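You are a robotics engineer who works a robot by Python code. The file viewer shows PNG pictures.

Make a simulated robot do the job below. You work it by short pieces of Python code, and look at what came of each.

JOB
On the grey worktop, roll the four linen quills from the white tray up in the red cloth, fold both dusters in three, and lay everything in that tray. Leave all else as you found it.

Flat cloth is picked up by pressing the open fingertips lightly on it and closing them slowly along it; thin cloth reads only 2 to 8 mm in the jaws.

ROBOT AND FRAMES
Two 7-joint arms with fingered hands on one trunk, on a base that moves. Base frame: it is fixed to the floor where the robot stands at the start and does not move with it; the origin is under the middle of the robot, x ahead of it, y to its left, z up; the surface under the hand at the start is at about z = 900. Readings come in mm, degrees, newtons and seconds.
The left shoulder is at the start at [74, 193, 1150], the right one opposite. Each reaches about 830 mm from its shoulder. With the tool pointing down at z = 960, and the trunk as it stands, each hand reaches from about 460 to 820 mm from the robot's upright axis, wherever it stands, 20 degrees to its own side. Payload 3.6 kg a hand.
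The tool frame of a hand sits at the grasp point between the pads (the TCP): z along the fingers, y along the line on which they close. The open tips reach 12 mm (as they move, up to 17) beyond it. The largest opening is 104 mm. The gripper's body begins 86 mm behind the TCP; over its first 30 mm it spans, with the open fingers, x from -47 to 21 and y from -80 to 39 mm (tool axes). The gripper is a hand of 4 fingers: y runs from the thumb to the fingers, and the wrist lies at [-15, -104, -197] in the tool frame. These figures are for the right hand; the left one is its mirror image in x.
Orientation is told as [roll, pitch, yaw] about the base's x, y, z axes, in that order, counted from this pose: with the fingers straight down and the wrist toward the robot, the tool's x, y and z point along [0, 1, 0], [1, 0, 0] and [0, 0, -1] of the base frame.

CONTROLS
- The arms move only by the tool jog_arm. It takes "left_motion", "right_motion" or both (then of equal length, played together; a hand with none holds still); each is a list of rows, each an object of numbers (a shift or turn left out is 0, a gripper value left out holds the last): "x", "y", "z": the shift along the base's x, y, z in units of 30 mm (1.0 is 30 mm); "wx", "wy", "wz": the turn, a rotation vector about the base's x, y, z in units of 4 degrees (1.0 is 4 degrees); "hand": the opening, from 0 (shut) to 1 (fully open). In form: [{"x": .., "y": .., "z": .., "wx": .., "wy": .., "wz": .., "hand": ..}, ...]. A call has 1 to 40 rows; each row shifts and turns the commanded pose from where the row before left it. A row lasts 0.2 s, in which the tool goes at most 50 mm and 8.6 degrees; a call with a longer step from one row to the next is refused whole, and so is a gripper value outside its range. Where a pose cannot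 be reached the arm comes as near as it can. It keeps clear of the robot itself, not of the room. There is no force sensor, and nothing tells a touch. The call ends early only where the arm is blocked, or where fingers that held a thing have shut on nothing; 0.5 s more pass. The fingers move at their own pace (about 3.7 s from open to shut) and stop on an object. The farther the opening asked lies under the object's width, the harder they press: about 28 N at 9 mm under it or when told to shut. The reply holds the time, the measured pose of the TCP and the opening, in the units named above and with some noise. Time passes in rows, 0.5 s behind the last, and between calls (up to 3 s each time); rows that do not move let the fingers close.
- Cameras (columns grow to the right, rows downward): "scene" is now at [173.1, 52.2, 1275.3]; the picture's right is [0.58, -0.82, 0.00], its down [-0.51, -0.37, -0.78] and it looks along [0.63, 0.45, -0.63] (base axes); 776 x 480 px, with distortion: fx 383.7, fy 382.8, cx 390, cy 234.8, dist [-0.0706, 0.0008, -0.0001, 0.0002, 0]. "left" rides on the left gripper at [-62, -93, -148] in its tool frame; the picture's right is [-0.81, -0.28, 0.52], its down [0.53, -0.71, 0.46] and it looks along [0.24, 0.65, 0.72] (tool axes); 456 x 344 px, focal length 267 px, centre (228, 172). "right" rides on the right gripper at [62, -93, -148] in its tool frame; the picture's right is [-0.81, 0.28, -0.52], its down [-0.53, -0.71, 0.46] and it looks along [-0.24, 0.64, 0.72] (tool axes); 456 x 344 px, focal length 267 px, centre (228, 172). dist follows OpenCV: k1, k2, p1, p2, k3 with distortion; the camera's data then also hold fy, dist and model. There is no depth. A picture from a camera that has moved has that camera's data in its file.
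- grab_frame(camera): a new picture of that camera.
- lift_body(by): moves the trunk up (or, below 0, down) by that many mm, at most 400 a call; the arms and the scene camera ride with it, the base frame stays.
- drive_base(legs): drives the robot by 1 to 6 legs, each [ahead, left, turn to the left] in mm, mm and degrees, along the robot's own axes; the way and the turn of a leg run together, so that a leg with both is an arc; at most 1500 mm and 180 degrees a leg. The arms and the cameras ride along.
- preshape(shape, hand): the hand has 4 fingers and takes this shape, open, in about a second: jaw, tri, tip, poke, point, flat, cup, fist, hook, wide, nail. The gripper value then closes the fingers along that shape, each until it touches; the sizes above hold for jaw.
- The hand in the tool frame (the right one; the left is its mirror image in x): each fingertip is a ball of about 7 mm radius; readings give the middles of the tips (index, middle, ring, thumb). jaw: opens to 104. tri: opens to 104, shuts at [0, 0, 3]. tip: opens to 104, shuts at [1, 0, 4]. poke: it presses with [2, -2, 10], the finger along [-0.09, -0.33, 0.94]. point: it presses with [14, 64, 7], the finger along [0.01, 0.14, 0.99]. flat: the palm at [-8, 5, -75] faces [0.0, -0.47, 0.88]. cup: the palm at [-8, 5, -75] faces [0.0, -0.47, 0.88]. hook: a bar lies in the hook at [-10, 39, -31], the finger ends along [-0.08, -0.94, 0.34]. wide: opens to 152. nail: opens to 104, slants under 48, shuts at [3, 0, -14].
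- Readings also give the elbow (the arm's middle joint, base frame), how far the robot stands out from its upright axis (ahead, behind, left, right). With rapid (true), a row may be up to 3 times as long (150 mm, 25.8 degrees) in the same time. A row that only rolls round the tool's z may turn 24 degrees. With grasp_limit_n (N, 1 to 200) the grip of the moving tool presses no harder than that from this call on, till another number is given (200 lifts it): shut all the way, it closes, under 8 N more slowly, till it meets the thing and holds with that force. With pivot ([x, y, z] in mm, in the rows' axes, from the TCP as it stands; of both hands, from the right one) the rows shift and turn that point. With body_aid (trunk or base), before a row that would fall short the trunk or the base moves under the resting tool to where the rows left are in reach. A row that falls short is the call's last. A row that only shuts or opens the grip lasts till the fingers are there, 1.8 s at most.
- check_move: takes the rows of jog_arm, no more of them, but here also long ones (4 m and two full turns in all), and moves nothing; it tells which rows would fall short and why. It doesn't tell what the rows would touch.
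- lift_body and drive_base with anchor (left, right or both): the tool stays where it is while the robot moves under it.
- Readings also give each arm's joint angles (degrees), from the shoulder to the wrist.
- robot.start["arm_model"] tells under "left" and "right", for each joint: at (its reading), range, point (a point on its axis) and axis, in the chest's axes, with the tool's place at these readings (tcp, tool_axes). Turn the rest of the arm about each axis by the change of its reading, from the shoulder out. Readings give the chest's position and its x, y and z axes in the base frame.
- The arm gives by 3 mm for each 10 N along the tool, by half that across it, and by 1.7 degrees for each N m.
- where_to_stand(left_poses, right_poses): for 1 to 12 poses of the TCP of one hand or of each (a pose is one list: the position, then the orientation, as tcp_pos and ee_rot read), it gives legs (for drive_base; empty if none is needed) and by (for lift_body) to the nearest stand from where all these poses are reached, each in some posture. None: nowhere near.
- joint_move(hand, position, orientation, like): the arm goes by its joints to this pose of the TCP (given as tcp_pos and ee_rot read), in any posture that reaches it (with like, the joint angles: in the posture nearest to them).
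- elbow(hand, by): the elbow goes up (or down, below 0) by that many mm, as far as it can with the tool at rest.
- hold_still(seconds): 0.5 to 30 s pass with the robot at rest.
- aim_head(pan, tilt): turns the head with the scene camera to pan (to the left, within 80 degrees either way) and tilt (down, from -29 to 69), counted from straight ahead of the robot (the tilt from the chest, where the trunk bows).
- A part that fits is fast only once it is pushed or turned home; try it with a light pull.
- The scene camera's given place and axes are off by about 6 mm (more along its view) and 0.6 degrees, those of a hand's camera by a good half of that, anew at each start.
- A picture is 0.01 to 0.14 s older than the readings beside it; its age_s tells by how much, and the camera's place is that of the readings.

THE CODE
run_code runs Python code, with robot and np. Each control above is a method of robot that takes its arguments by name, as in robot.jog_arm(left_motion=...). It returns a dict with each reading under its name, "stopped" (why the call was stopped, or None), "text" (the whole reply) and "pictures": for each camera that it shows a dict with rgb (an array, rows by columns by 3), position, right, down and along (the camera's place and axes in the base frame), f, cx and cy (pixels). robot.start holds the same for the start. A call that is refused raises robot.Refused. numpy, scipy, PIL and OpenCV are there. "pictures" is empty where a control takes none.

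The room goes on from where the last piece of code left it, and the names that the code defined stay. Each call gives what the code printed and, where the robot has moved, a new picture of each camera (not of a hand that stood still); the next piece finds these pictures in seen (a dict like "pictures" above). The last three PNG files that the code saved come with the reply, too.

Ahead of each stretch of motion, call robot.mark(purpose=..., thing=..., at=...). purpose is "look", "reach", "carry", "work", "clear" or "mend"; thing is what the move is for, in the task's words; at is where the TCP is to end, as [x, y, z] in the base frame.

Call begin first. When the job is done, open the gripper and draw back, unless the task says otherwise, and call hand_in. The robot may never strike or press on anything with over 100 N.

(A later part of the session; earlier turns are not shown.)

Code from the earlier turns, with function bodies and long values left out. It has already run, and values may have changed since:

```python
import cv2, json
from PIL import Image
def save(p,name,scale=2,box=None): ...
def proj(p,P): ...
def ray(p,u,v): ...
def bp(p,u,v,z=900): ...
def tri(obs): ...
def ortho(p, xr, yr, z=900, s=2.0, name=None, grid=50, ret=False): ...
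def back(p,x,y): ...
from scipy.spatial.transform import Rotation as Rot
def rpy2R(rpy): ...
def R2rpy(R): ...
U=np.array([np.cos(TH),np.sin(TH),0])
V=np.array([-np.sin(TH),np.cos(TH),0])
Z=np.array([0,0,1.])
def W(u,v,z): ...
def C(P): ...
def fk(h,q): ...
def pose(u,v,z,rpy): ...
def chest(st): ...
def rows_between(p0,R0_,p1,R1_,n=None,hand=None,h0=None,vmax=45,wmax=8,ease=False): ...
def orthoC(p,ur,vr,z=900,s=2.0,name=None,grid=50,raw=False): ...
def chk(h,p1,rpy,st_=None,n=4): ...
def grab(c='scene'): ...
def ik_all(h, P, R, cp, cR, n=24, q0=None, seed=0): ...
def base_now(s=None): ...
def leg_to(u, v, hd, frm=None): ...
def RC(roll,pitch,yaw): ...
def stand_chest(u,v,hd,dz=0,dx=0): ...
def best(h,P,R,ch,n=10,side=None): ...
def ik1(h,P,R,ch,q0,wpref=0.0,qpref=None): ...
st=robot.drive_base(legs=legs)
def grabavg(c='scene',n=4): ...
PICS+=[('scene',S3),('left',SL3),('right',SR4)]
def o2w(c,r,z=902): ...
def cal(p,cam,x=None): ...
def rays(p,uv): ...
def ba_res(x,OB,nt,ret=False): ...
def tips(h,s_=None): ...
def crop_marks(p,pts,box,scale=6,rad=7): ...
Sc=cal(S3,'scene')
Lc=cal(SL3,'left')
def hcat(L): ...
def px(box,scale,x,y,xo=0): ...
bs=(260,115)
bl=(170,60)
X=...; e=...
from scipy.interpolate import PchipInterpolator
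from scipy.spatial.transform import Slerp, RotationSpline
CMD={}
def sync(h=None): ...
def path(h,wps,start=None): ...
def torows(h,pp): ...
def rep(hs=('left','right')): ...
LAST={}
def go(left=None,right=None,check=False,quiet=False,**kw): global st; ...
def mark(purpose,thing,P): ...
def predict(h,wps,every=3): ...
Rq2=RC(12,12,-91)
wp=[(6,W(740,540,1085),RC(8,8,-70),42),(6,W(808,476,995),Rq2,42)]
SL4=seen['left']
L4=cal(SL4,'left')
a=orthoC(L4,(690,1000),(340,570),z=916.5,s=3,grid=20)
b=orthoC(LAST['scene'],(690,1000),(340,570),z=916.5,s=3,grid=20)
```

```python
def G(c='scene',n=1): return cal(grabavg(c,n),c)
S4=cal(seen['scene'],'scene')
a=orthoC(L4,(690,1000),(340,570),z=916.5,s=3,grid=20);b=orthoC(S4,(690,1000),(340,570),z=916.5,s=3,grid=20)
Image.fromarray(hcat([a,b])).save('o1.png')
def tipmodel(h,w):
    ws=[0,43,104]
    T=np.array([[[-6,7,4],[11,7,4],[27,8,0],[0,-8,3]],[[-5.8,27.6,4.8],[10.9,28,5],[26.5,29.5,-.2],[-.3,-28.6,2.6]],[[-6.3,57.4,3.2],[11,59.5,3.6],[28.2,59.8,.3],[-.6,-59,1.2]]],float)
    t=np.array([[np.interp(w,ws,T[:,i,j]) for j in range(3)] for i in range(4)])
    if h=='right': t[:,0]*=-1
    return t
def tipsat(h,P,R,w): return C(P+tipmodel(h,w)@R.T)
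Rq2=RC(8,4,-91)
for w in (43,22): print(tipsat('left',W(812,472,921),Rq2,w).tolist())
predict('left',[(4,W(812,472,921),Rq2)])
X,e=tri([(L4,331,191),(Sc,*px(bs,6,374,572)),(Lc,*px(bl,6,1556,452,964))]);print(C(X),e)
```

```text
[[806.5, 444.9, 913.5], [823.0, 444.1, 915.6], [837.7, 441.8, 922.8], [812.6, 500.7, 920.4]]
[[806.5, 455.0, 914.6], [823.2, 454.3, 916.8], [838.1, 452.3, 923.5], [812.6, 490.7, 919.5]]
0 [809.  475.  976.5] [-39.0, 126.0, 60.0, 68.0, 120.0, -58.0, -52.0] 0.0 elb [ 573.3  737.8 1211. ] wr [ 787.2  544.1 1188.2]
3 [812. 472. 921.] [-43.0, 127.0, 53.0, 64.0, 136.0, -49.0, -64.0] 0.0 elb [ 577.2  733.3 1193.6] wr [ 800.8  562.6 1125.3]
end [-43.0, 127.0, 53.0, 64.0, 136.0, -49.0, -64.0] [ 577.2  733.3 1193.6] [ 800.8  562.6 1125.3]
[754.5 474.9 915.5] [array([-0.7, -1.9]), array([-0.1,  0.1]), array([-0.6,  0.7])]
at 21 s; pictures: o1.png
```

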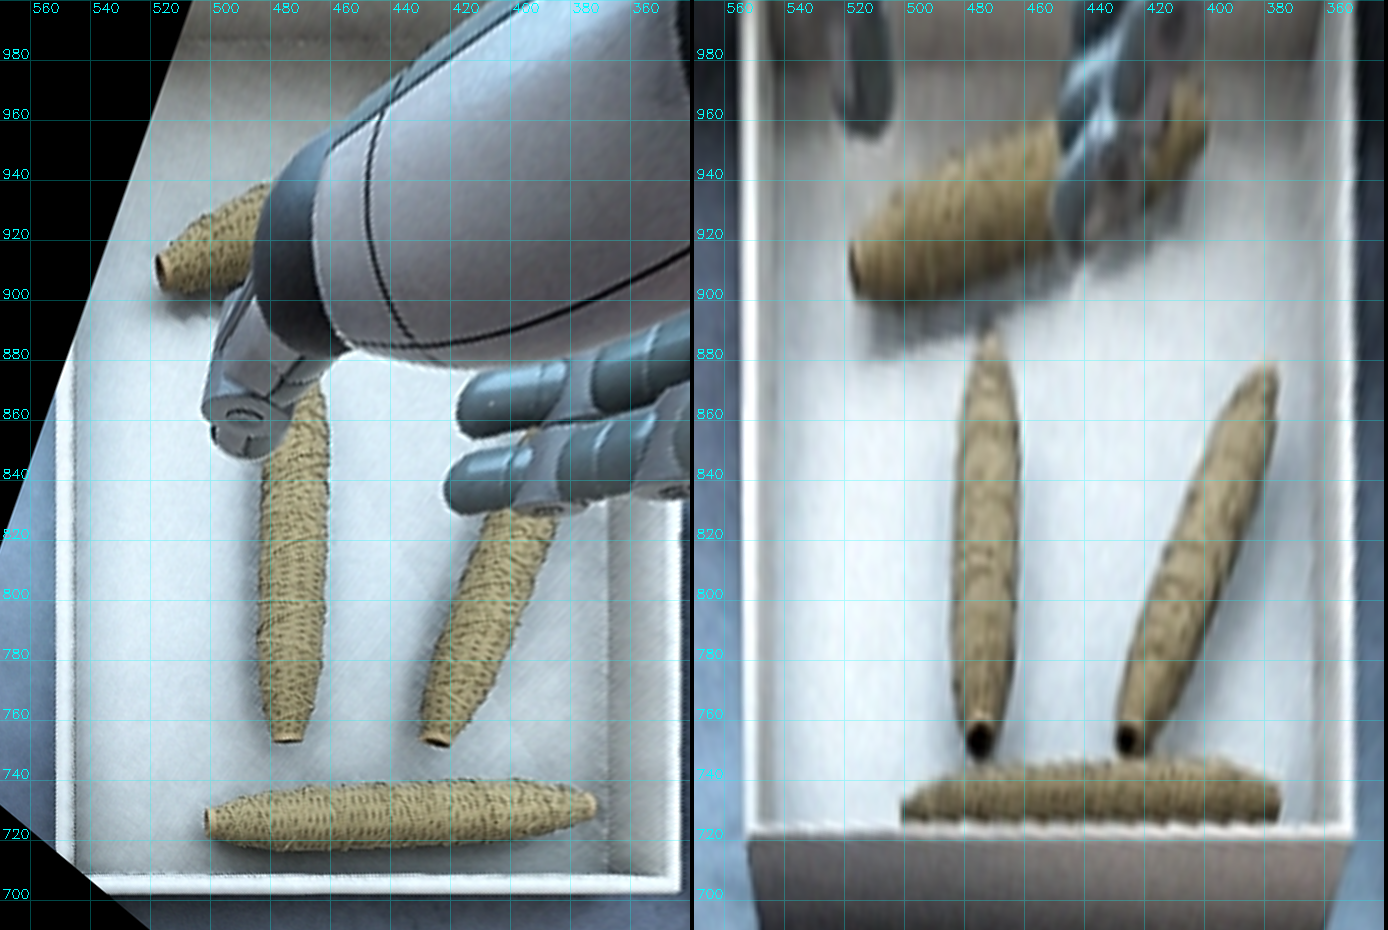

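```python
Pq=W(814,472.5,920.5)
mark("reach","first linen quill",Pq)
ok=go(left=[(3,W(813,472.5,932),Rq2,40),(2,Pq,Rq2,40),(1,None,None,0),(2,None,None,0)],grasp_limit_n=8)
print(st['left_fingertips'])
Rput=RC(8,8,0)
wp=[(3,W(805,468,975),Rq2),(7,W(650,370,995),RC(8,8,-42)),(6,W(520,298,950),Rput),(3,W(513,296,922.5),Rput)]
predict('left',wp,3)
go(left=wp,check=True)
```

```text
left tcp [813.9 472.5 921.4] rpy [  8.1   4.  -91.1] w 13.9 err [-0.1 -0.   0.9] elbow [ 578.1  741.3 1167. ] q [-53.0, 124.0, 71.0, 63.0, 123.0, -54.0, -59.0]
   tips [[808.3, 461.1, 916.6], [825.5, 461.3, 918.0], [841.5, 464.1, 924.6], [813.5, 493.1, 919.8]]
t 25.1 chest z 1160.0 stopped None
[[-5.9, 11.8, 3.2], [11.3, 11.2, 4.3], [28.0, 7.6, 0.2], [-1.2, -20.4, 2.9]]
0 [812.7 471.9 943.5] [-41.0, 127.0, 54.0, 64.0, 134.0, -52.0, -62.0] 0.0 elb [ 575.5  735.2 1201.6] wr [ 801.6  562.5 1147.8]
3 [795.6 462.4 980.1] [-38.0, 124.0, 60.0, 73.0, 120.0, -53.0, -42.0] 0.0 elb [ 569.7  752.2 1210.8] wr [ 774.4  549.1 1185.3]
6 [728.9 419.4 991.1] [-37.0, 123.0, 67.0, 94.0, 89.0, -56.0, 11.0] 0.0 elb [ 568.4  753.5 1215.4] wr [ 681.7  487.6 1198.9]
9 [650. 370. 995.] [-39.0, 133.0, 72.0, 105.0, 75.0, -73.0, 54.0] 0.0 elb [ 575.7  700.  1225.8] wr [ 585.1  411.4 1205. ]
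12 [571.5 325.2 978.8] [-50.0, 147.0, 84.0, 108.0, 69.0, -95.0, 88.0] 0.1 elb [ 578.   618.2 1198.1] wr [ 496.1  340.7 1188.8]
13 [547.4 312.  969.1] [-56.0, 147.0, 90.0, 111.0, 67.0, -99.0, 96.0] 18.8 elb [ 580.6  616.  1172.6] wr [ 480.   344.6 1179.7]
14 [529.3 302.3 959.1] [-57.0, 147.0, 90.0, 113.0, 67.0, -99.0, 105.0] 35.0 elb [ 580.9  615.8 1166.4] wr [ 471.4  347.8 1171. ]
15 [520. 298. 950.] [-58.0, 147.0, 90.0, 114.0, 68.0, -100.0, 112.0] 45.5 elb [ 581.1  615.6 1160.5] wr [ 469.2  348.6 1163.3]
16 [516.5 297.  941.3] [-60.0, 147.0, 90.0, 114.0, 67.0, -100.0, 113.0] 47.0 elb [ 581.2  615.5 1154. ] wr [ 467.2  349.4 1155. ]
17 [514.  296.3 932.1] [-61.0, 147.0, 90.0, 114.0, 66.0, -99.0, 113.0] 48.1 elb [ 581.3  615.5 1146.9] wr [ 465.7  350.  1146. ]
18 [513.  296.  922.5] [-63.0, 147.0, 90.0, 114.0, 64.0, -99.0, 113.0] 48.6 elb [ 581.1  615.6 1139.5] wr [ 465.2  350.3 1136.7]
end [-63.0, 147.0, 90.0, 114.0, 64.0, -99.0, 113.0] [ 581.1  615.6 1139.5] [ 465.2  350.3 1136.7]
CHECK: left hand would fall short: row 14, 15, 16, 18 (row 14: joint 2 at its end (1 is at the shoulder); short by 30.0 mm and 7.0 degrees; the last pose is in reach with the trunk moved by -50.0 mm; with body_aid the robot looks for a place from which the rows are in reach)
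left fingertips at the last pose, as now bent (base frame): [[459.0, 385.0, 916.0], [455.0, 402.0, 919.0], [448.0, 417.0, 924.0], [427.0, 384.0, 922.0]]
at 25 s; pictures: scene, left
```

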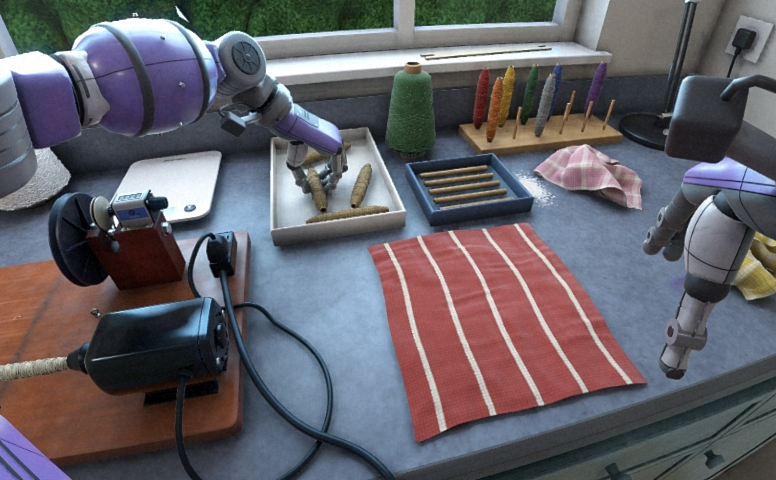

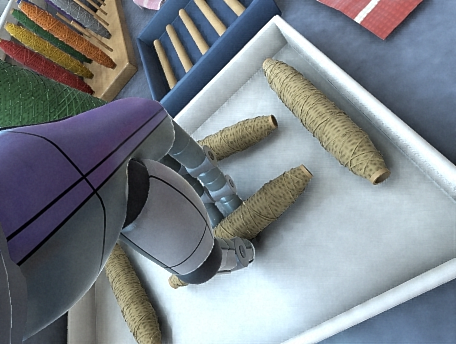

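```python
ch=chest(st);q0=np.array(st['left_joint angles'],float)
def jpath(h,qa,qb,n=10,ch=None):
    ch=ch or chest(st)
    for t in np.linspace(0,1,n+1):
        q=qa+(qb-qa)*t;p_,R_,pts=fk(h,q);pts=pts@ch[1].T+ch[0]
        print(round(t,1),'tcp',C(ch[1]@p_+ch[0]),'elb',C(pts[3]),'wr',C(pts[5]),'rpy',(R2rpy(ch[1]@R_)-[0,0,11]).round())
qa,e,pts,mg=ik1('left',W(700,440,1040),RC(8,8,-50),ch,q0);print(qa.round(),e)
qb,e,pts,mg=ik1('left',W(540,330,1030),RC(8,8,-10),ch,np.array([138,16,-116,114,70,-89,135.]));print(qb.round(),e)
jpath('left',qa,qb)
for hd in (-48,-54):
    ch2=stand_chest(96,567,hd);print(hd)
    for nm,P,R in [('put',W(513,296,922),RC(8,8,0)),('put+',W(513,296,922),RC(8,20,0)),('q1',W(735,438,920),RC(0,5,2)),('q4',W(937,458,920),RC(0,-12,22)),('q3',W(808,405,920),RC(10,0,-111))]:
        q,e,pts,mg=ik1('left',P,R,ch2,np.array([-45,135,75,100,75,-73,54.]) if nm!='q3' else q0);print(nm,q.round(),round(e,1),C(pts[3]))
```

```text
[-36. 121.  77. 102.  83. -73.  29.] 0.0008951469813312697
[ 148.   27. -107.  108.   87.  -93.  102.] 0.0021618138394961088
0.0 tcp [ 700.  440. 1040.] elb [ 563.4  767.1 1218.9] wr [ 641.4  490.  1250. ] rpy [  8.   8. -50.]
0.1 tcp [ 735.6  536.2 1055.6] elb [ 533.7  825.5 1231. ] wr [ 664.4  569.5 1265.1] rpy [  7.   7. -32.]
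0.2 tcp [ 742.   609.8 1044. ] elb [ 505.5  872.5 1211.6] wr [ 676.9  643.4 1255.4] rpy [  0.   9. -16.]
0.3 tcp [ 729.3  637.7 1008.9] elb [ 489.1  897.8 1169.2] wr [ 682.6  688.9 1221.6] rpy [-9. 15. -6.]
0.4 tcp [706.7 612.2 969.6] elb [ 490.4  895.2 1118.9] wr [ 685.6  689.9 1178.4] rpy [-18.  23.  -4.]
0.5 tcp [675.6 544.7 946.9] elb [ 509.   864.8 1078. ] wr [ 683.8  644.6 1146.9] rpy [-26.  30.  -7.]
0.6 tcp [633.9 460.7 948.6] elb [ 538.4  812.6 1061.3] wr [ 668.9  567.2 1142.2] rpy [-30.  35. -14.]
0.7 tcp [584.  386.7 966.6] elb [ 567.7  749.3 1077.1] wr [ 632.5  480.8 1163.7] rpy [-28.  36. -20.]
0.8 tcp [539.4 339.2 986.6] elb [ 585.   686.9 1125.3] wr [ 575.6  406.6 1196.9] rpy [-18.  32. -21.]
0.9 tcp [ 520.3  321.6 1003.5] elb [ 580.6  636.1 1197.9] wr [ 512.1  356.1 1224.4] rpy [ -5.  23. -17.]
1.0 tcp [ 540.  330. 1030.] elb [ 549.3  603.9 1281.5] wr [ 463.   330.7 1240. ] rpy [  8.   8. -10.]
-48
put [ -58.  147.   83.  111.   70. -107.  121.] 0.1 [ 582.2  532.5 1159.7]
put+ [-44. 146.  67. 106.  88. -87. 114.] 0.0 [ 579.   545.7 1218.5]
q1 [-36. 113.  55. 106.  63. -75.  94.] 0.0 [ 587.2  724.6 1194.3]
q4 [-48. 135.  47.  55.  65. -62.  94.] 0.0 [ 598.2  606.4 1182.1]
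q3 [-49. 121.  61.  57. 142. -59. -86.] 0.0 [ 598.8  678.5 1172.5]
-54
put [-40. 143.  62. 116.  80. -93. 127.] 0.0 [ 579.2  515.5 1230.7]
put+ [-41. 137.  64. 112.  87. -88. 117.] 0.0 [ 589.9  540.8 1220.7]
q1 [-36. 101.  58. 110.  59. -80.  91.] 0.0 [ 588.2  729.5 1171.3]
q4 [-42. 125.  41.  61.  63. -62.  97.] 0.0 [ 605.5  609.  1191.8]
q3 [-43. 111.  55.  62. 141. -58. -86.] 0.0 [ 601.5  681.5 1174.7]
at 25 s; pictures: none, as the robot has not moved
```

```python
mark("carry","first linen quill",W(513,296,922.5))
ok=go(left=[(3,W(808,471,968),Rq2),(4,W(735,455,995),RC(8,8,-60))])
if ok:
    st=robot.drive_base(legs=[[0,0,-12]]);print(st['stopped'],base_now());sync();rep(['left'])
    Rput=RC(8,12,0)
    wp=[(6,W(575,305,985),RC(8,12,-28)),(4,W(516,297,945),Rput)]
    go(left=wp)
    print(st['left_fingertips'])
```

```text
left tcp [734.8 455.1 995.7] rpy [  8.1   8.  -59.8] w 13.5 err [-0.2  0.1  0.7] elbow [ 557.7  772.8 1233. ] q [-28.0, 121.0, 56.0, 96.0, 92.0, -56.0, 11.0]
   tips [[734.4, 442.2, 988.7], [750.4, 451.8, 991.5], [762.9, 462.2, 998.6], [724.7, 473.4, 995.7]]
t 26.9 chest z 1160.0 stopped None
None (97.5, 567.1, -50.0)
left tcp [698.8 326.7 995.1] rpy [  8.    8.  -71.8] w 14.2 err [0. 0. 0.] elbow [ 591.4  673.5 1232. ] q [-29.0, 121.0, 56.0, 96.0, 92.0, -56.0, 11.0]
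   tips [[696.6, 315.6, 988.3], [713.3, 320.2, 990.9], [725.5, 328.1, 997.5], [692.6, 346.6, 995.1]]
t 28.2 chest z 1160.0 stopped None
left tcp [515.5 296.6 945.2] rpy [ 8.1 11.8  0.1] w 13.9 err [-0.5 -0.4  0.2] elbow [ 574.5  534.2 1240. ] q [-39.0, 146.0, 65.0, 112.0, 85.0, -92.0, 121.0]
   tips [[524.9, 291.1, 937.8], [525.9, 308.4, 940.3], [523.1, 324.1, 947.5], [494.6, 297.0, 946.6]]
t 30.6 chest z 1160.1 stopped None
[[-6.2, 10.7, 4.5], [11.3, 11.2, 4.3], [27.8, 7.1, 0.1], [0.0, -20.7, 2.9]]
at 31 s; pictures: scene, right, left
```

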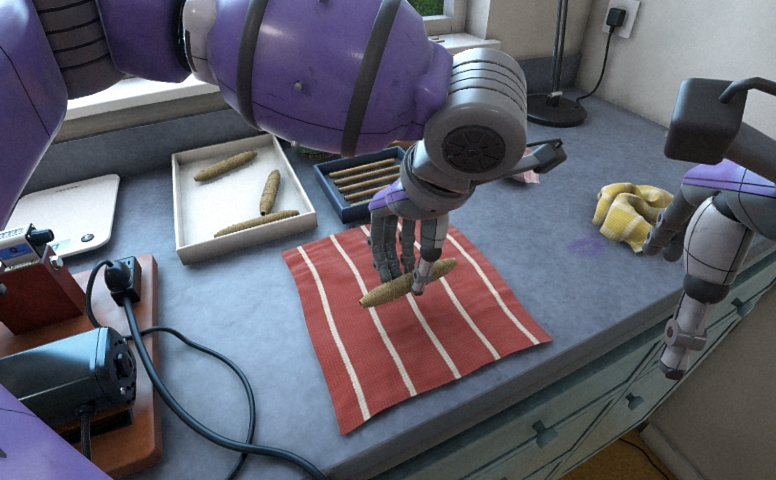

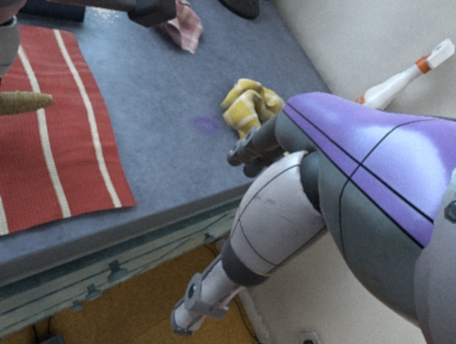

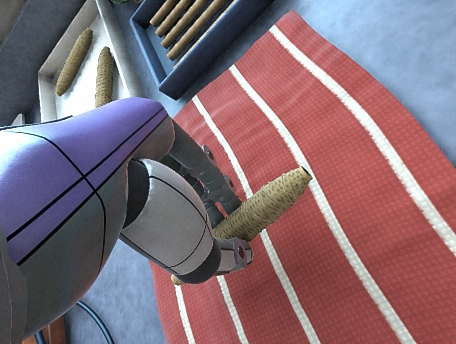

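```python
def SEEN(): return {c:cal(p,c) for c,p in seen.items()}
P_=SEEN();PICS+=[('scene',seen['scene']),('left',seen['left']),('right',seen['right'])]
for o in ([(P_['scene'],362,301),(P_['left'],174,280)],[(P_['scene'],456,262),(P_['left'],307,172),(P_['right'],52,102)]):
    X,e=tri(o);print(C(X),e)
orthoC(Sc,(370,700),(140,460),z=905,s=3,grid=20,name='o1.png');
```

```text
[505.4 360.3 942.6] [array([0.2, 0.3]), array([-0.5, -0.3])]
[512.2 236.5 943.9] [array([-0.7,  0.3]), array([1.2, 1.3]), array([ 0.7, -1.1])]
at 31 s; pictures: o1.png
```

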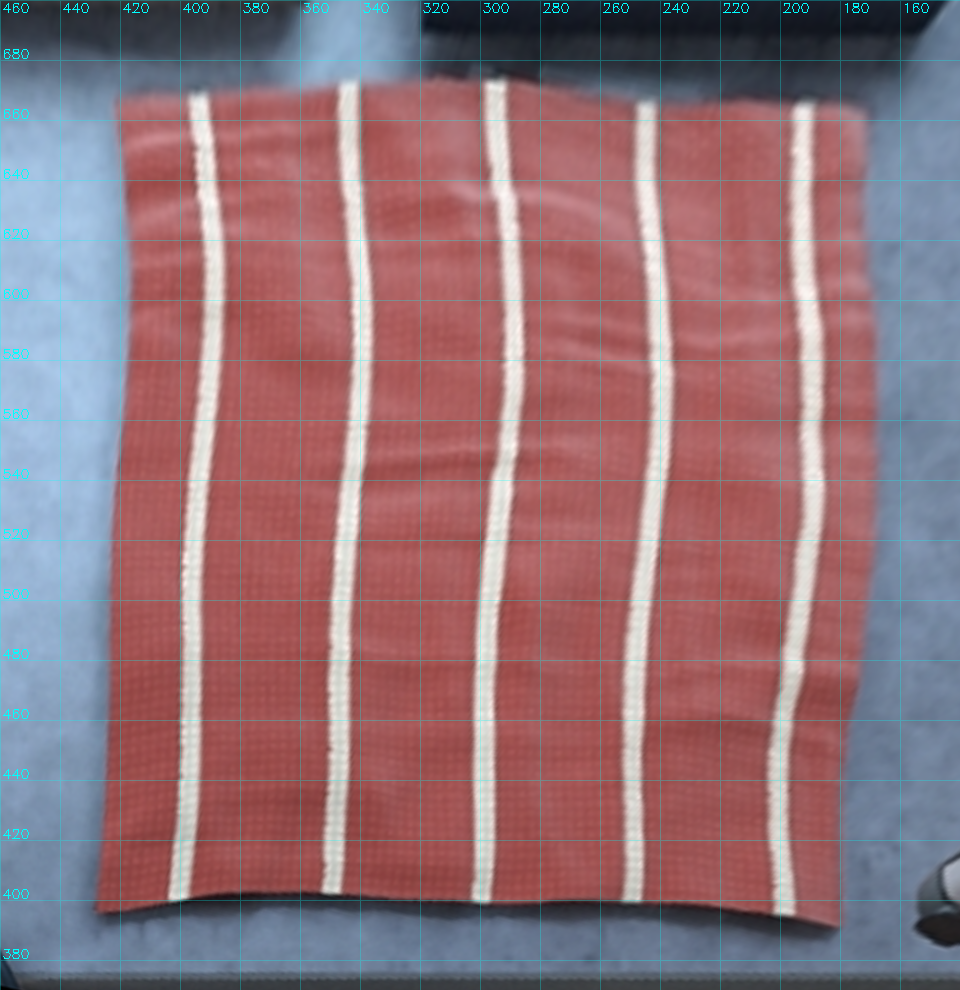

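```python
Rput=RC(8,12,-3.5)
ok=go(left=[(3,W(518.5,296,920.5),Rput),(1,None,None,30),(2,W(519,296,923),None,36)],quiet=True)
Rq3=RC(9,0,-111)
mark("reach","second linen quill",W(803,408,920))
wp=[(3,W(522,297,965),Rput,38),(7,W(660,350,1000),RC(9,6,-55),38),(8,W(800,408,975),Rq3,38)]
if ok: go(left=wp)
```

```text
left tcp [800.5 407.6 974.5] rpy [   8.8   -0.3 -111.3] w 35.0 err [ 0.5 -0.4 -0.5] elbow [ 598.   691.6 1179. ] q [-46.0, 115.0, 71.0, 61.0, 131.0, -68.0, -77.0]
   tips [[785.7, 385.5, 969.6], [802.0, 379.5, 972.4], [817.4, 373.3, 977.6], [810.6, 432.8, 970.9]]
t 37.5 chest z 1160.3 stopped None
at 38 s; pictures: scene, left
```

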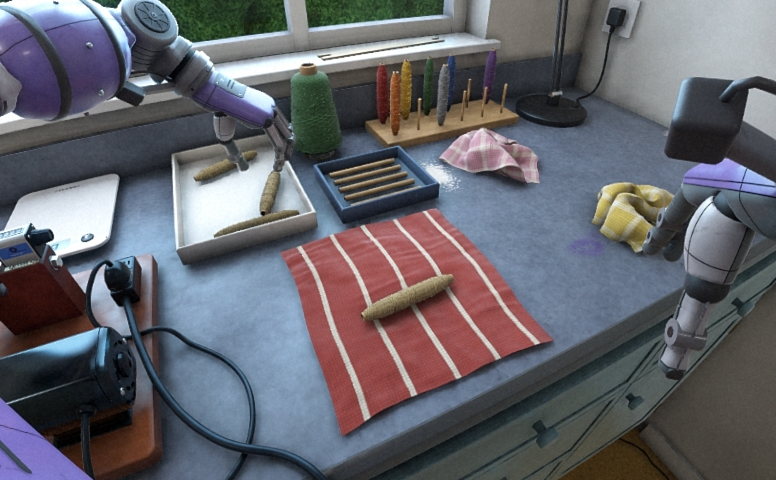

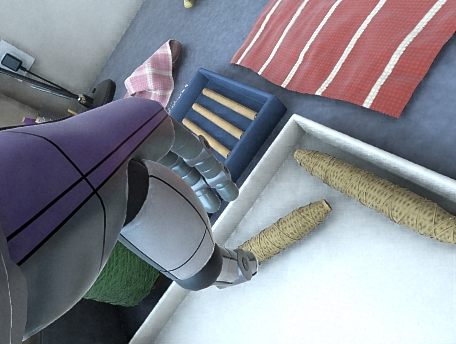

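```python
P_=SEEN()
def ortho_m(p,ur,vr,z,s,pts=(),grid=20):
    im=orthoC(p,ur,vr,z=z,s=s,grid=grid)
    for q in pts: cv2.circle(im,(int((vr[1]-q[1])*s),int((ur[1]-q[0])*s)),int(7*s),(0,255,0),1)
    return im
T=tipsat('left',W(803,407.5,919.5),Rq3,35);print(T)
Image.fromarray(hcat([ortho_m(P_['left'],(690,900),(340,520),915.5,3,T),ortho_m(P_['scene'],(690,900),(340,520),915.5,3,T),ortho_m(P_['scene'],(430,640),(190,400),916.5,3)])).save('o1.png')
```

```text
[[789.8 387.1 914. ]
 [805.1 380.9 916.5]
 [818.4 374.3 923.8]
 [812.  430.6 916.8]]
at 38 s; pictures: o1.png
```

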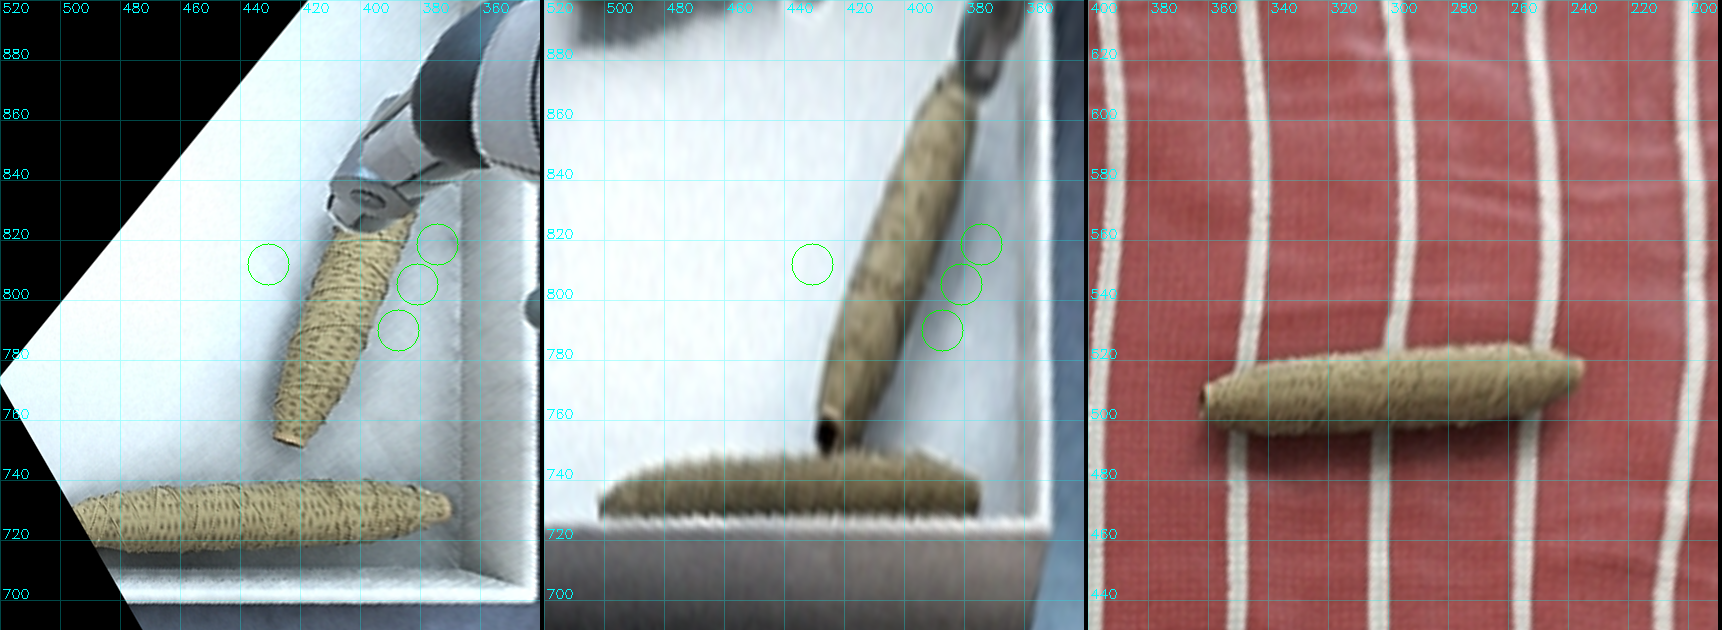

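```python
Pq=W(803,406.5,919)
ok=go(left=[(2,W(803,407,934),Rq3,37),(2,Pq,Rq3,37),(1,None,None,0),(1,None,None,0)],quiet=True)
print(st['left_width'],st['left_fingertips'])
if ok and st['left_width']>8:
    mark("carry","second linen quill",W(540,288,932))
    Rput=RC(9,15,0)
    wp=[(3,W(800,409,968),Rq3),(8,W(670,350,995),RC(9,8,-55)),(8,W(546,289,955),Rput)]
    go(left=wp);print(st['left_fingertips'])
```

```text
14.5 [[-6.0, 13.4, 3.7], [11.1, 15.0, 4.0], [27.7, 11.1, 0.7], [-0.9, -17.3, 3.5]]
left tcp [545.8 288.3 955.2] rpy [ 9.2 15.   0. ] w 15.5 err [-0.2 -0.7  0.2] elbow [ 575.8  541.1 1244. ] q [-38.0, 145.0, 64.0, 104.0, 88.0, -90.0, 111.0]
   tips [[557.6, 283.0, 947.3], [559.8, 299.9, 949.2], [558.8, 316.5, 956.3], [528.2, 288.8, 956.6]]
t 44.4 chest z 1160.0 stopped None
[[-6.0, 13.4, 3.7], [11.1, 15.0, 4.0], [28.5, 12.2, 0.2], [-0.1, -17.4, 3.2]]
at 44 s; pictures: scene, left
```

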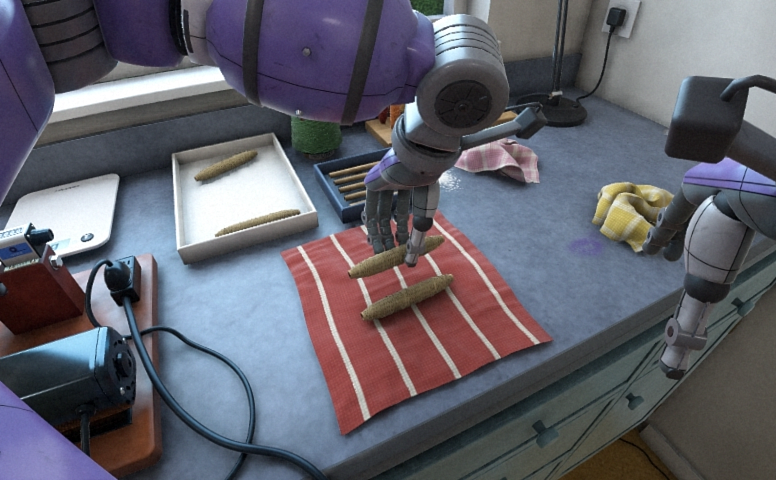

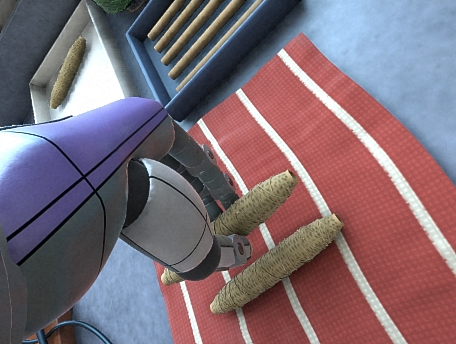

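```python
Rput=RC(9,15,2)
ok=go(left=[(3,W(537,289,934.5),Rput),(1,None,None,28),(2,None,None,30)],quiet=True)
Rq1=RC(3,10,3)
mark("reach","third linen quill",W(745,435,920))
wp=[(2,W(542,291,968),Rput,36),(6,W(728,434,978),Rq1,38)]
if ok: go(left=wp)
```

```text
Traceback (most recent call last):
  File "code35", line 7, in <module>
    if ok: go(left=wp)
           ~~^^^^^^^^^
  File "code24", line 48, in go
    args={h+'_motion':torows(h,p) for h,p in pp.items()}
                      ~~~~~~^^^^^
  File "code24", line 29, in torows
    assert np.linalg.norm(d)*30<49.9 and np.linalg.norm(w)*4<8.55,(len(rows),np.linalg.norm(d)*30,np.linalg.norm(w)*4)
           ^^^^^^^^^^^^^^^^^^^^^^^^^^^^^^^^^^^^^^^^^^^^^^^^^^^^^^
AssertionError: (6, np.float64(55.09124294409544), np.float64(1.339296458536716))
at 47 s; pictures: scene, left
```

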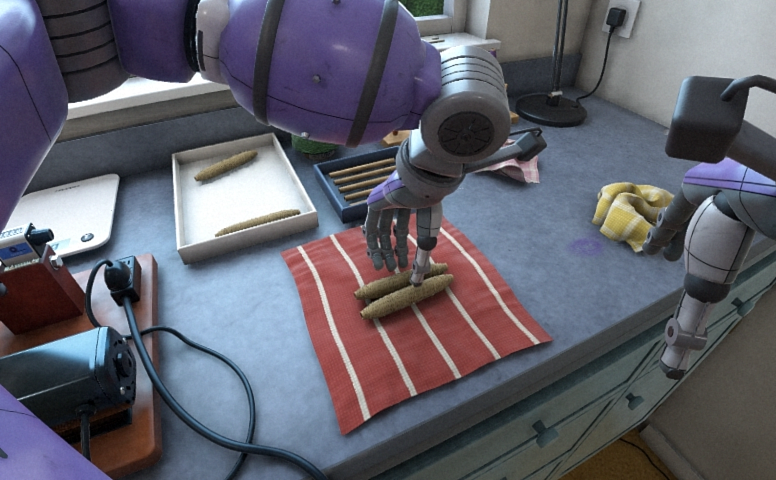

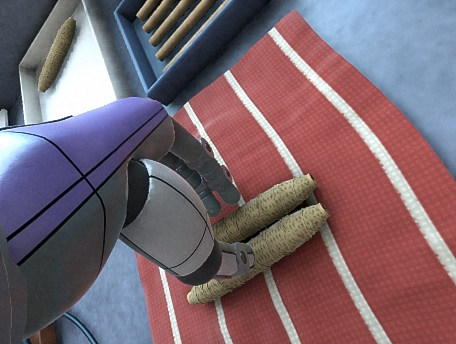

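```python
Rq1=RC(3,6,3)
wp=[(2,W(545,293,968),Rput,36),(5,W(665,390,982),RC(6,10,3),38),(4,W(743,434,960),Rq1,38)]
go(left=wp)
```

```text
left tcp [743.5 434.  960.2] rpy [3.1 6.  2.9] w 34.6 err [0.5 0.  0.2] elbow [ 588.6  711.8 1209. ] q [-29.0, 113.0, 54.0, 103.0, 68.0, -82.0, 88.0]
   tips [[768.6, 429.2, 952.4], [767.8, 446.3, 954.5], [768.2, 463.5, 958.5], [716.4, 433.1, 959.8]]
t 49.6 chest z 1159.4 stopped None
at 50 s; pictures: scene, left
```

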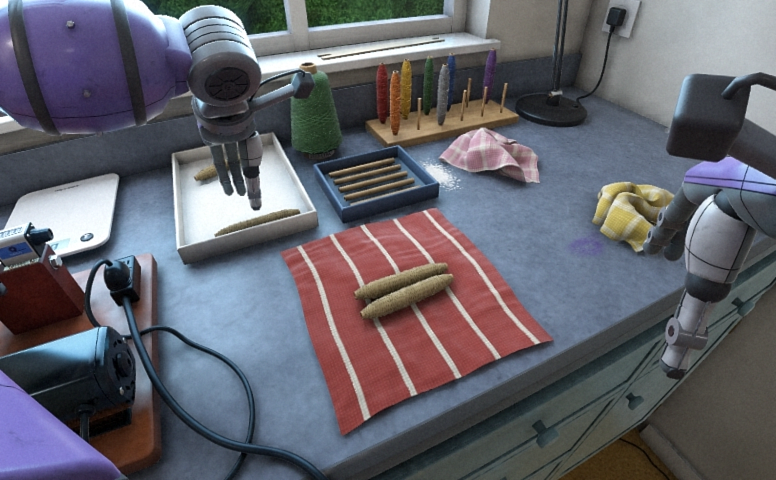

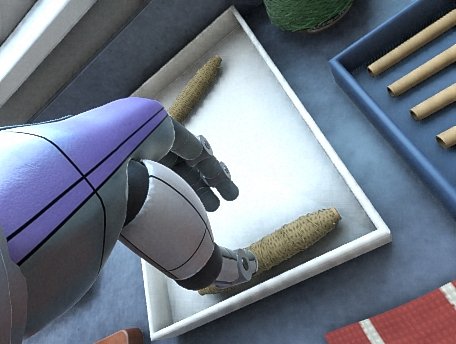

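```python
ok=go(left=[(2,W(745.5,435,936),Rq1,38),(2,W(749,435,926),Rq1,38),(2,W(756,435,919.5),Rq1,38),(1,None,None,0),(1,None,None,0)])
print(st['left_width'],st['left_fingertips'])
orthoC(P_['scene'],(430,640),(190,400),916.5,3,grid=20)
p=G();Image.fromarray(hcat([ortho_m(p,(430,640),(190,400),916.5,3),ortho_m(p,(690,1000),(340,570),915.5,2.5)])).save('o1.png')
```

```text
left tcp [754.  432.7 926.6] rpy [2.8 6.5 2.9] w 19.1 err [-2.  -2.3  7.1] elbow [ 592.  703. 1201.] q [-33.0, 114.0, 52.0, 100.0, 67.0, -76.0, 89.0]
   tips [[753.6, 427.7, 923.8], [759.3, 444.1, 922.9], [754.0, 460.3, 927.9], [718.6, 433.9, 929.0]]
t 56.0 chest z 1159.4 stopped None
19.1 [[-5.1, -0.3, 2.6], [11.0, 6.2, 3.6], [27.6, 1.2, -0.1], [2.9, -35.3, 1.8]]
at 57 s; pictures: scene, left, o1.png
```

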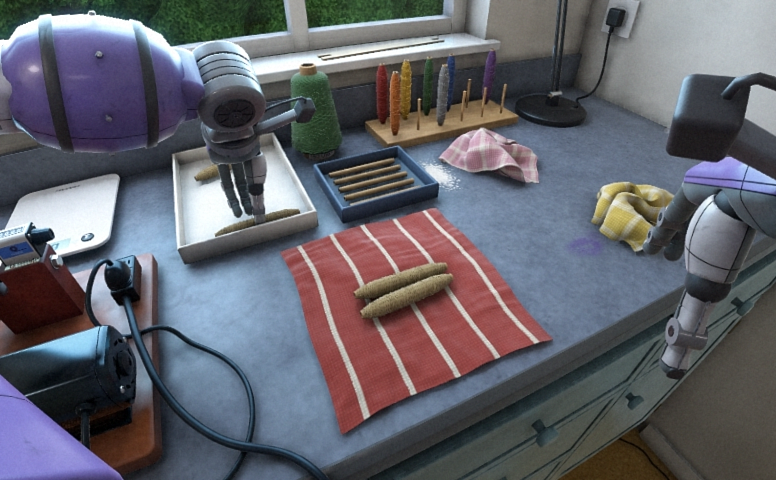

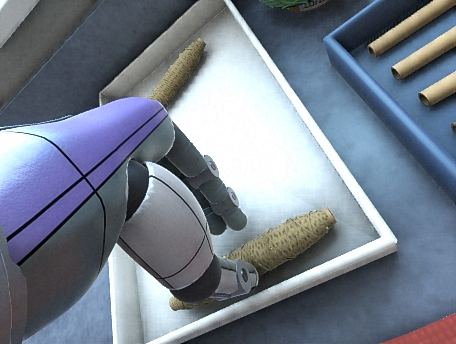

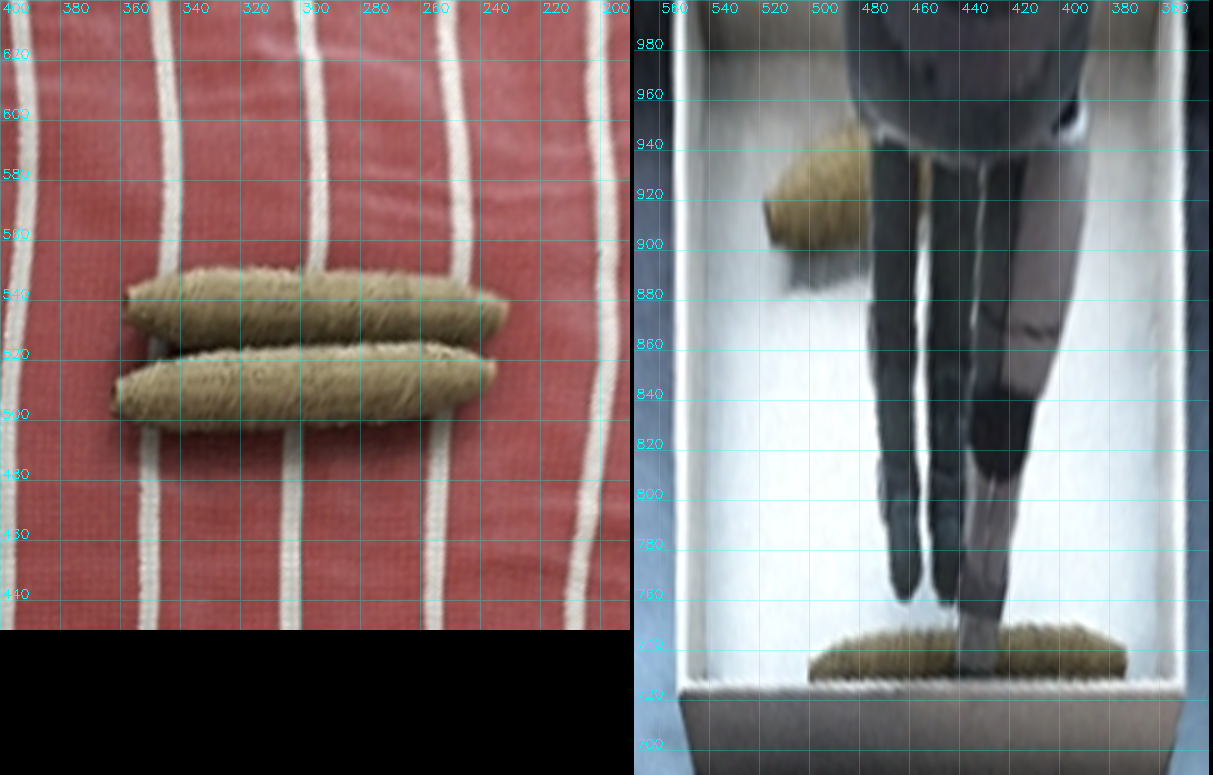

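```python
mark("mend","third linen quill",W(752,435,945))
ok=go(left=[(2,W(747,435,930),Rq1,40),(2,W(746,435,930),None,40),(1,W(755,435,931.7),None,40),(1,W(764,435,932.3),None,40),(1,W(774,435,931.7),None,40),(2,W(786,435,929.2),None,40),(1,W(786,435,940),None,40),(2,W(756,435,944),None,40)])
p=G('left');q=G();Image.fromarray(hcat([ortho_m(p,(690,860),(340,570),915.5,3,C(tips('left'))),ortho_m(q,(690,860),(340,570),915.5,3)])).save('o1.png')
```

```text
left tcp [755.6 434.4 944.3] rpy [3.1 5.9 2.9] w 39.3 err [-0.4 -0.6  0.3] elbow [ 590.8  707.3 1204. ] q [-32.0, 114.0, 54.0, 100.0, 67.0, -79.0, 88.0]
   tips [[782.2, 429.7, 936.1], [781.4, 447.3, 937.4], [782.6, 463.7, 943.3], [728.3, 433.4, 943.9]]
t 60.3 chest z 1159.1 stopped None
at 60 s; pictures: scene, left, o1.png
```

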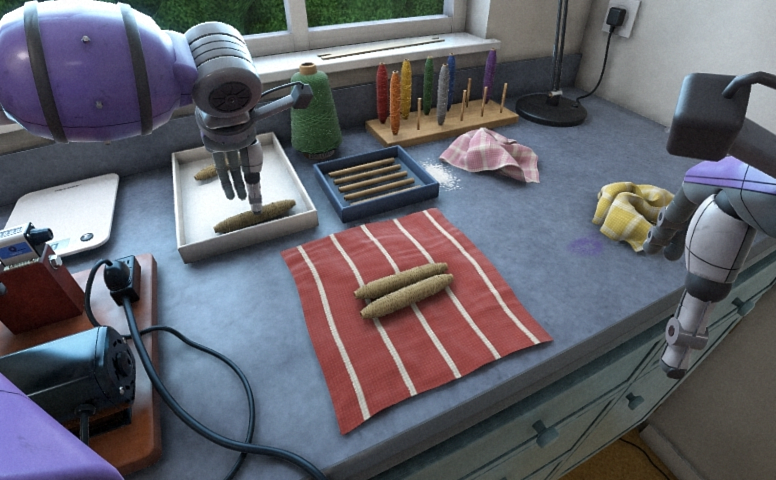

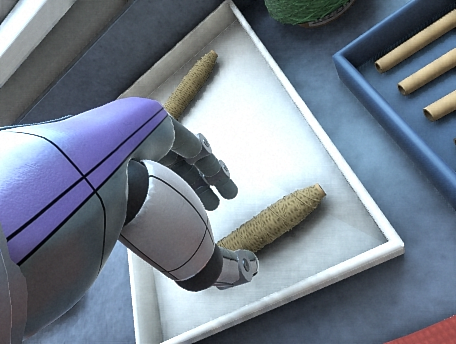

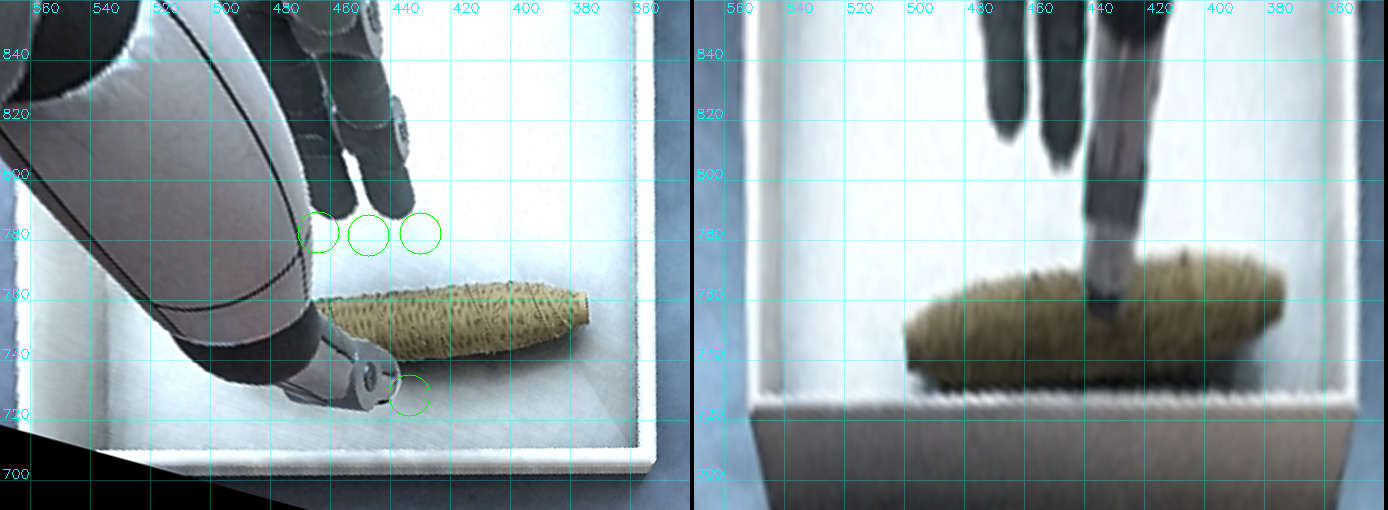

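```python
Rq1=RC(4,5,6);Pq=W(754,435,919.2)
mark("reach","third linen quill",Pq)
ok=go(left=[(3,Pq,Rq1,39),(1,None,None,0),(1,None,None,0)])
print(st['left_width'],st['left_fingertips'])
if ok and 10<st['left_width']<19:
    mark("carry","third linen quill",W(562,295,934))
    Rput=RC(4,15,-1)
    wp=[(2,W(753,434,962),Rq1),(5,W(650,360,980),RC(4,10,2)),(4,W(566,295,955),Rput)]
    go(left=wp);print(st['left_fingertips'])
```

```text
left tcp [753.7 434.6 919.5] rpy [3.8 5.  5.7] w 14.5 err [-0.3 -0.4  0.3] elbow [ 594.   697.5 1200. ] q [-34.0, 115.0, 52.0, 100.0, 65.0, -78.0, 93.0]
   tips [[767.9, 430.6, 913.7], [766.5, 447.7, 915.4], [762.9, 464.4, 920.9], [737.3, 431.7, 918.4]]
t 63.1 chest z 1159.2 stopped None
14.5 [[-5.7, 14.2, 4.2], [11.6, 14.4, 3.6], [28.9, 12.0, -0.5], [-1.4, -16.4, 2.5]]
left tcp [565.2 294.3 954.7] rpy [ 3.9 15.2 -1. ] w 13.2 err [-0.8 -0.7 -0.3] elbow [ 584.5  569.9 1242. ] q [-37.0, 139.0, 63.0, 107.0, 85.0, -86.0, 110.0]
   tips [[577.9, 287.8, 946.8], [577.9, 303.9, 948.1], [579.2, 320.6, 953.0], [546.8, 294.7, 956.0]]
t 65.8 chest z 1160.7 stopped None
[[-6.5, 14.4, 3.8], [9.6, 13.8, 3.7], [26.7, 13.5, -0.1], [-0.1, -18.1, 3.6]]
at 66 s; pictures: scene, left
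```

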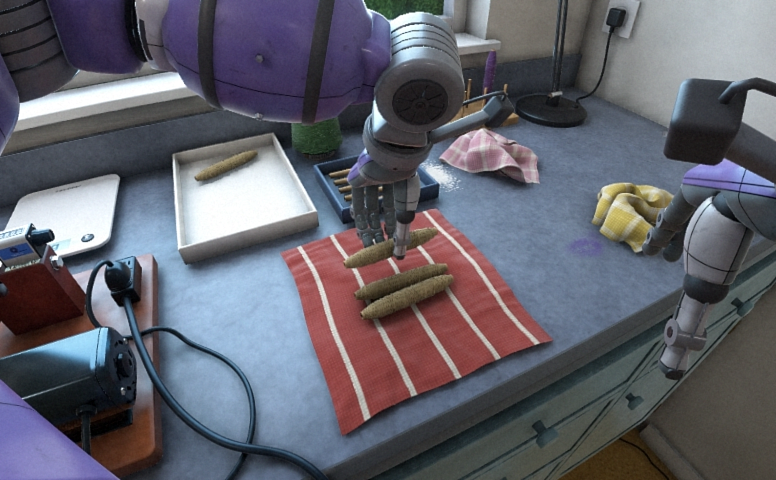

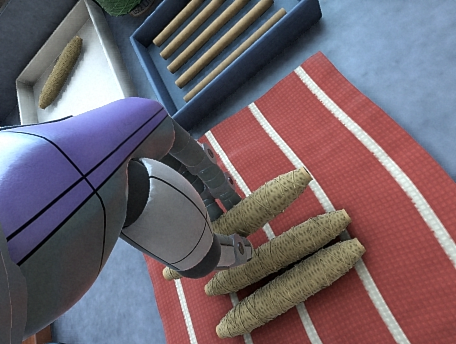

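```python
Rput=RC(4,15,-2.5)
ok=go(left=[(3,W(561,295,934.5),Rput),(1,None,None,28),(2,None,None,30)],quiet=True)
Rq4=RC(3,-10,22)
mark("reach","fourth linen quill",W(937,456,920))
wp=[(2,W(568,299,968),Rput,40),(7,W(790,400,990),RC(3,0,12),42),(5,W(928,453,965),Rq4,42)]
if ok: go(left=wp)
p=G('left');q=G();T=tipsat('left',W(937,456,920),Rq4,42);print(T)
Image.fromarray(hcat([ortho_m(p,(850,1010),(340,570),915.5,3,T),ortho_m(q,(850,1010),(340,570),915.5,3,T),ortho_m(q,(460,620),(200,400),916.5,3)])).save('o1.png')
```

```text
left tcp [928.  452.2 965.5] rpy [ 2.7 -9.8 22.1] w 42.6 err [ 0.  -0.8  0.5] elbow [ 600.2  608.7 1198. ] q [-43.0, 131.0, 52.0, 56.0, 65.0, -71.0, 87.0]
   tips [[956.9, 457.3, 966.5], [949.3, 473.4, 966.0], [943.7, 487.7, 970.5], [902.2, 442.1, 957.9]]
t 71.1 chest z 1159.9 stopped None
[[964.7 461.2 919.7]
 [958.7 476.8 920.4]
 [953.3 491.1 926.6]
 [911.8 445.7 912.5]]
at 71 s; pictures: scene, left, o1.png
```

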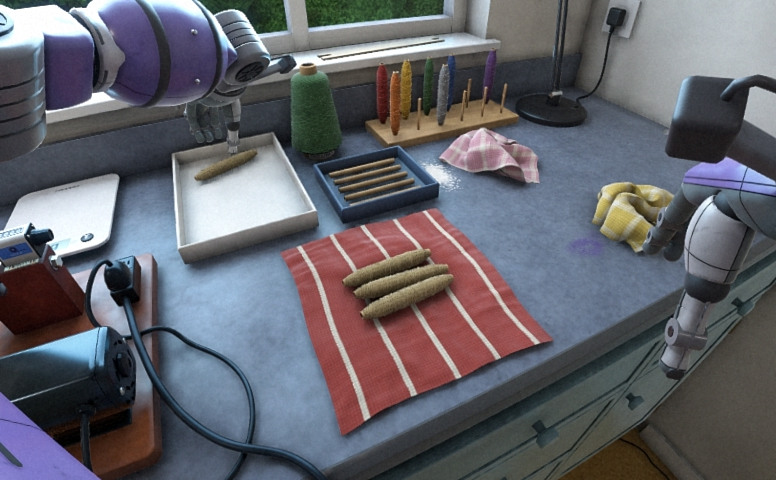

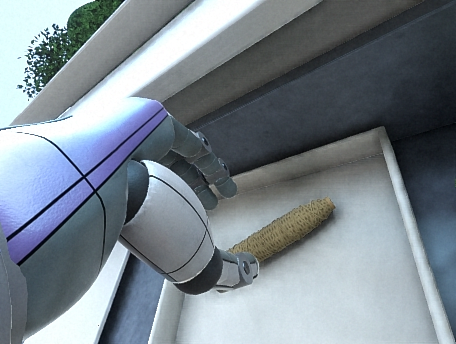

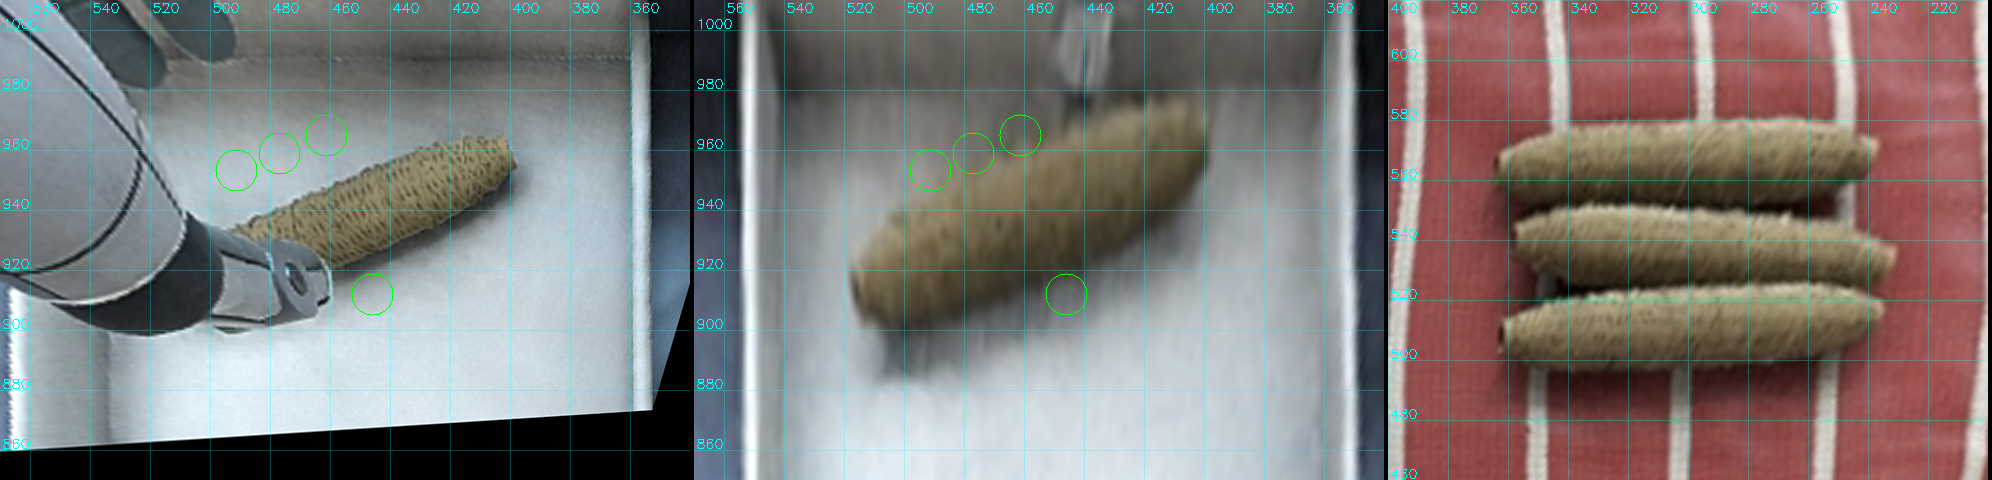

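```python
Rq4=RC(3,-5,22);Pq=W(936.5,456,919)
print(tipsat('left',Pq,Rq4,42))
ok=go(left=[(2,W(935,455.5,934),Rq4,40),(2,Pq,Rq4,40),(1,None,None,0),(1,None,None,0)])
print(st['left_width'],st['left_fingertips'])
if ok and 10<st['left_width']<19:
    mark("carry","fourth linen quill",W(554,296,937))
    Rput=RC(3,10,0)
    wp=[(2,W(928,453,960),Rq4),(7,W(720,370,990),RC(3,5,10)),(6,W(556,296,962),Rput)]
    go(left=wp);print(st['left_fingertips'])
```

```text
[[964.  461.1 916.3]
 [958.1 476.7 917. ]
 [953.2 491.3 923.1]
 [910.8 445.4 913.9]]
left tcp [936.3 455.2 919.5] rpy [ 2.9 -5.  22.1] w 16.8 err [-0.2 -0.8  0.5] elbow [ 600.7  590.2 1171. ] q [-51.0, 134.0, 54.0, 46.0, 72.0, -65.0, 81.0]
   tips [[952.7, 455.3, 916.5], [944.5, 470.7, 917.2], [935.5, 484.1, 922.1], [919.8, 447.2, 914.7]]
t 74.3 chest z 1159.9 stopped None
16.8 [[-6.3, 14.9, 4.0], [11.1, 13.2, 4.0], [27.1, 10.4, -0.3], [-1.4, -18.6, 3.1]]
left tcp [555.6 296.3 962.3] rpy [ 2.9 10.2  0.1] w 16.5 err [-0.4  0.3  0.3] elbow [ 581.6  565.4 1247. ] q [-35.0, 140.0, 63.0, 112.0, 82.0, -89.0, 118.0]
   tips [[569.5, 290.3, 955.4], [567.9, 307.7, 956.6], [565.2, 324.6, 962.5], [537.1, 296.9, 962.9]]
t 77.9 chest z 1159.9 stopped None
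[[-6.3, 14.9, 4.0], [11.1, 13.2, 4.0], [28.3, 9.5, -0.5], [0.5, -18.3, 2.7]]
at 78 s; pictures: scene, left
```

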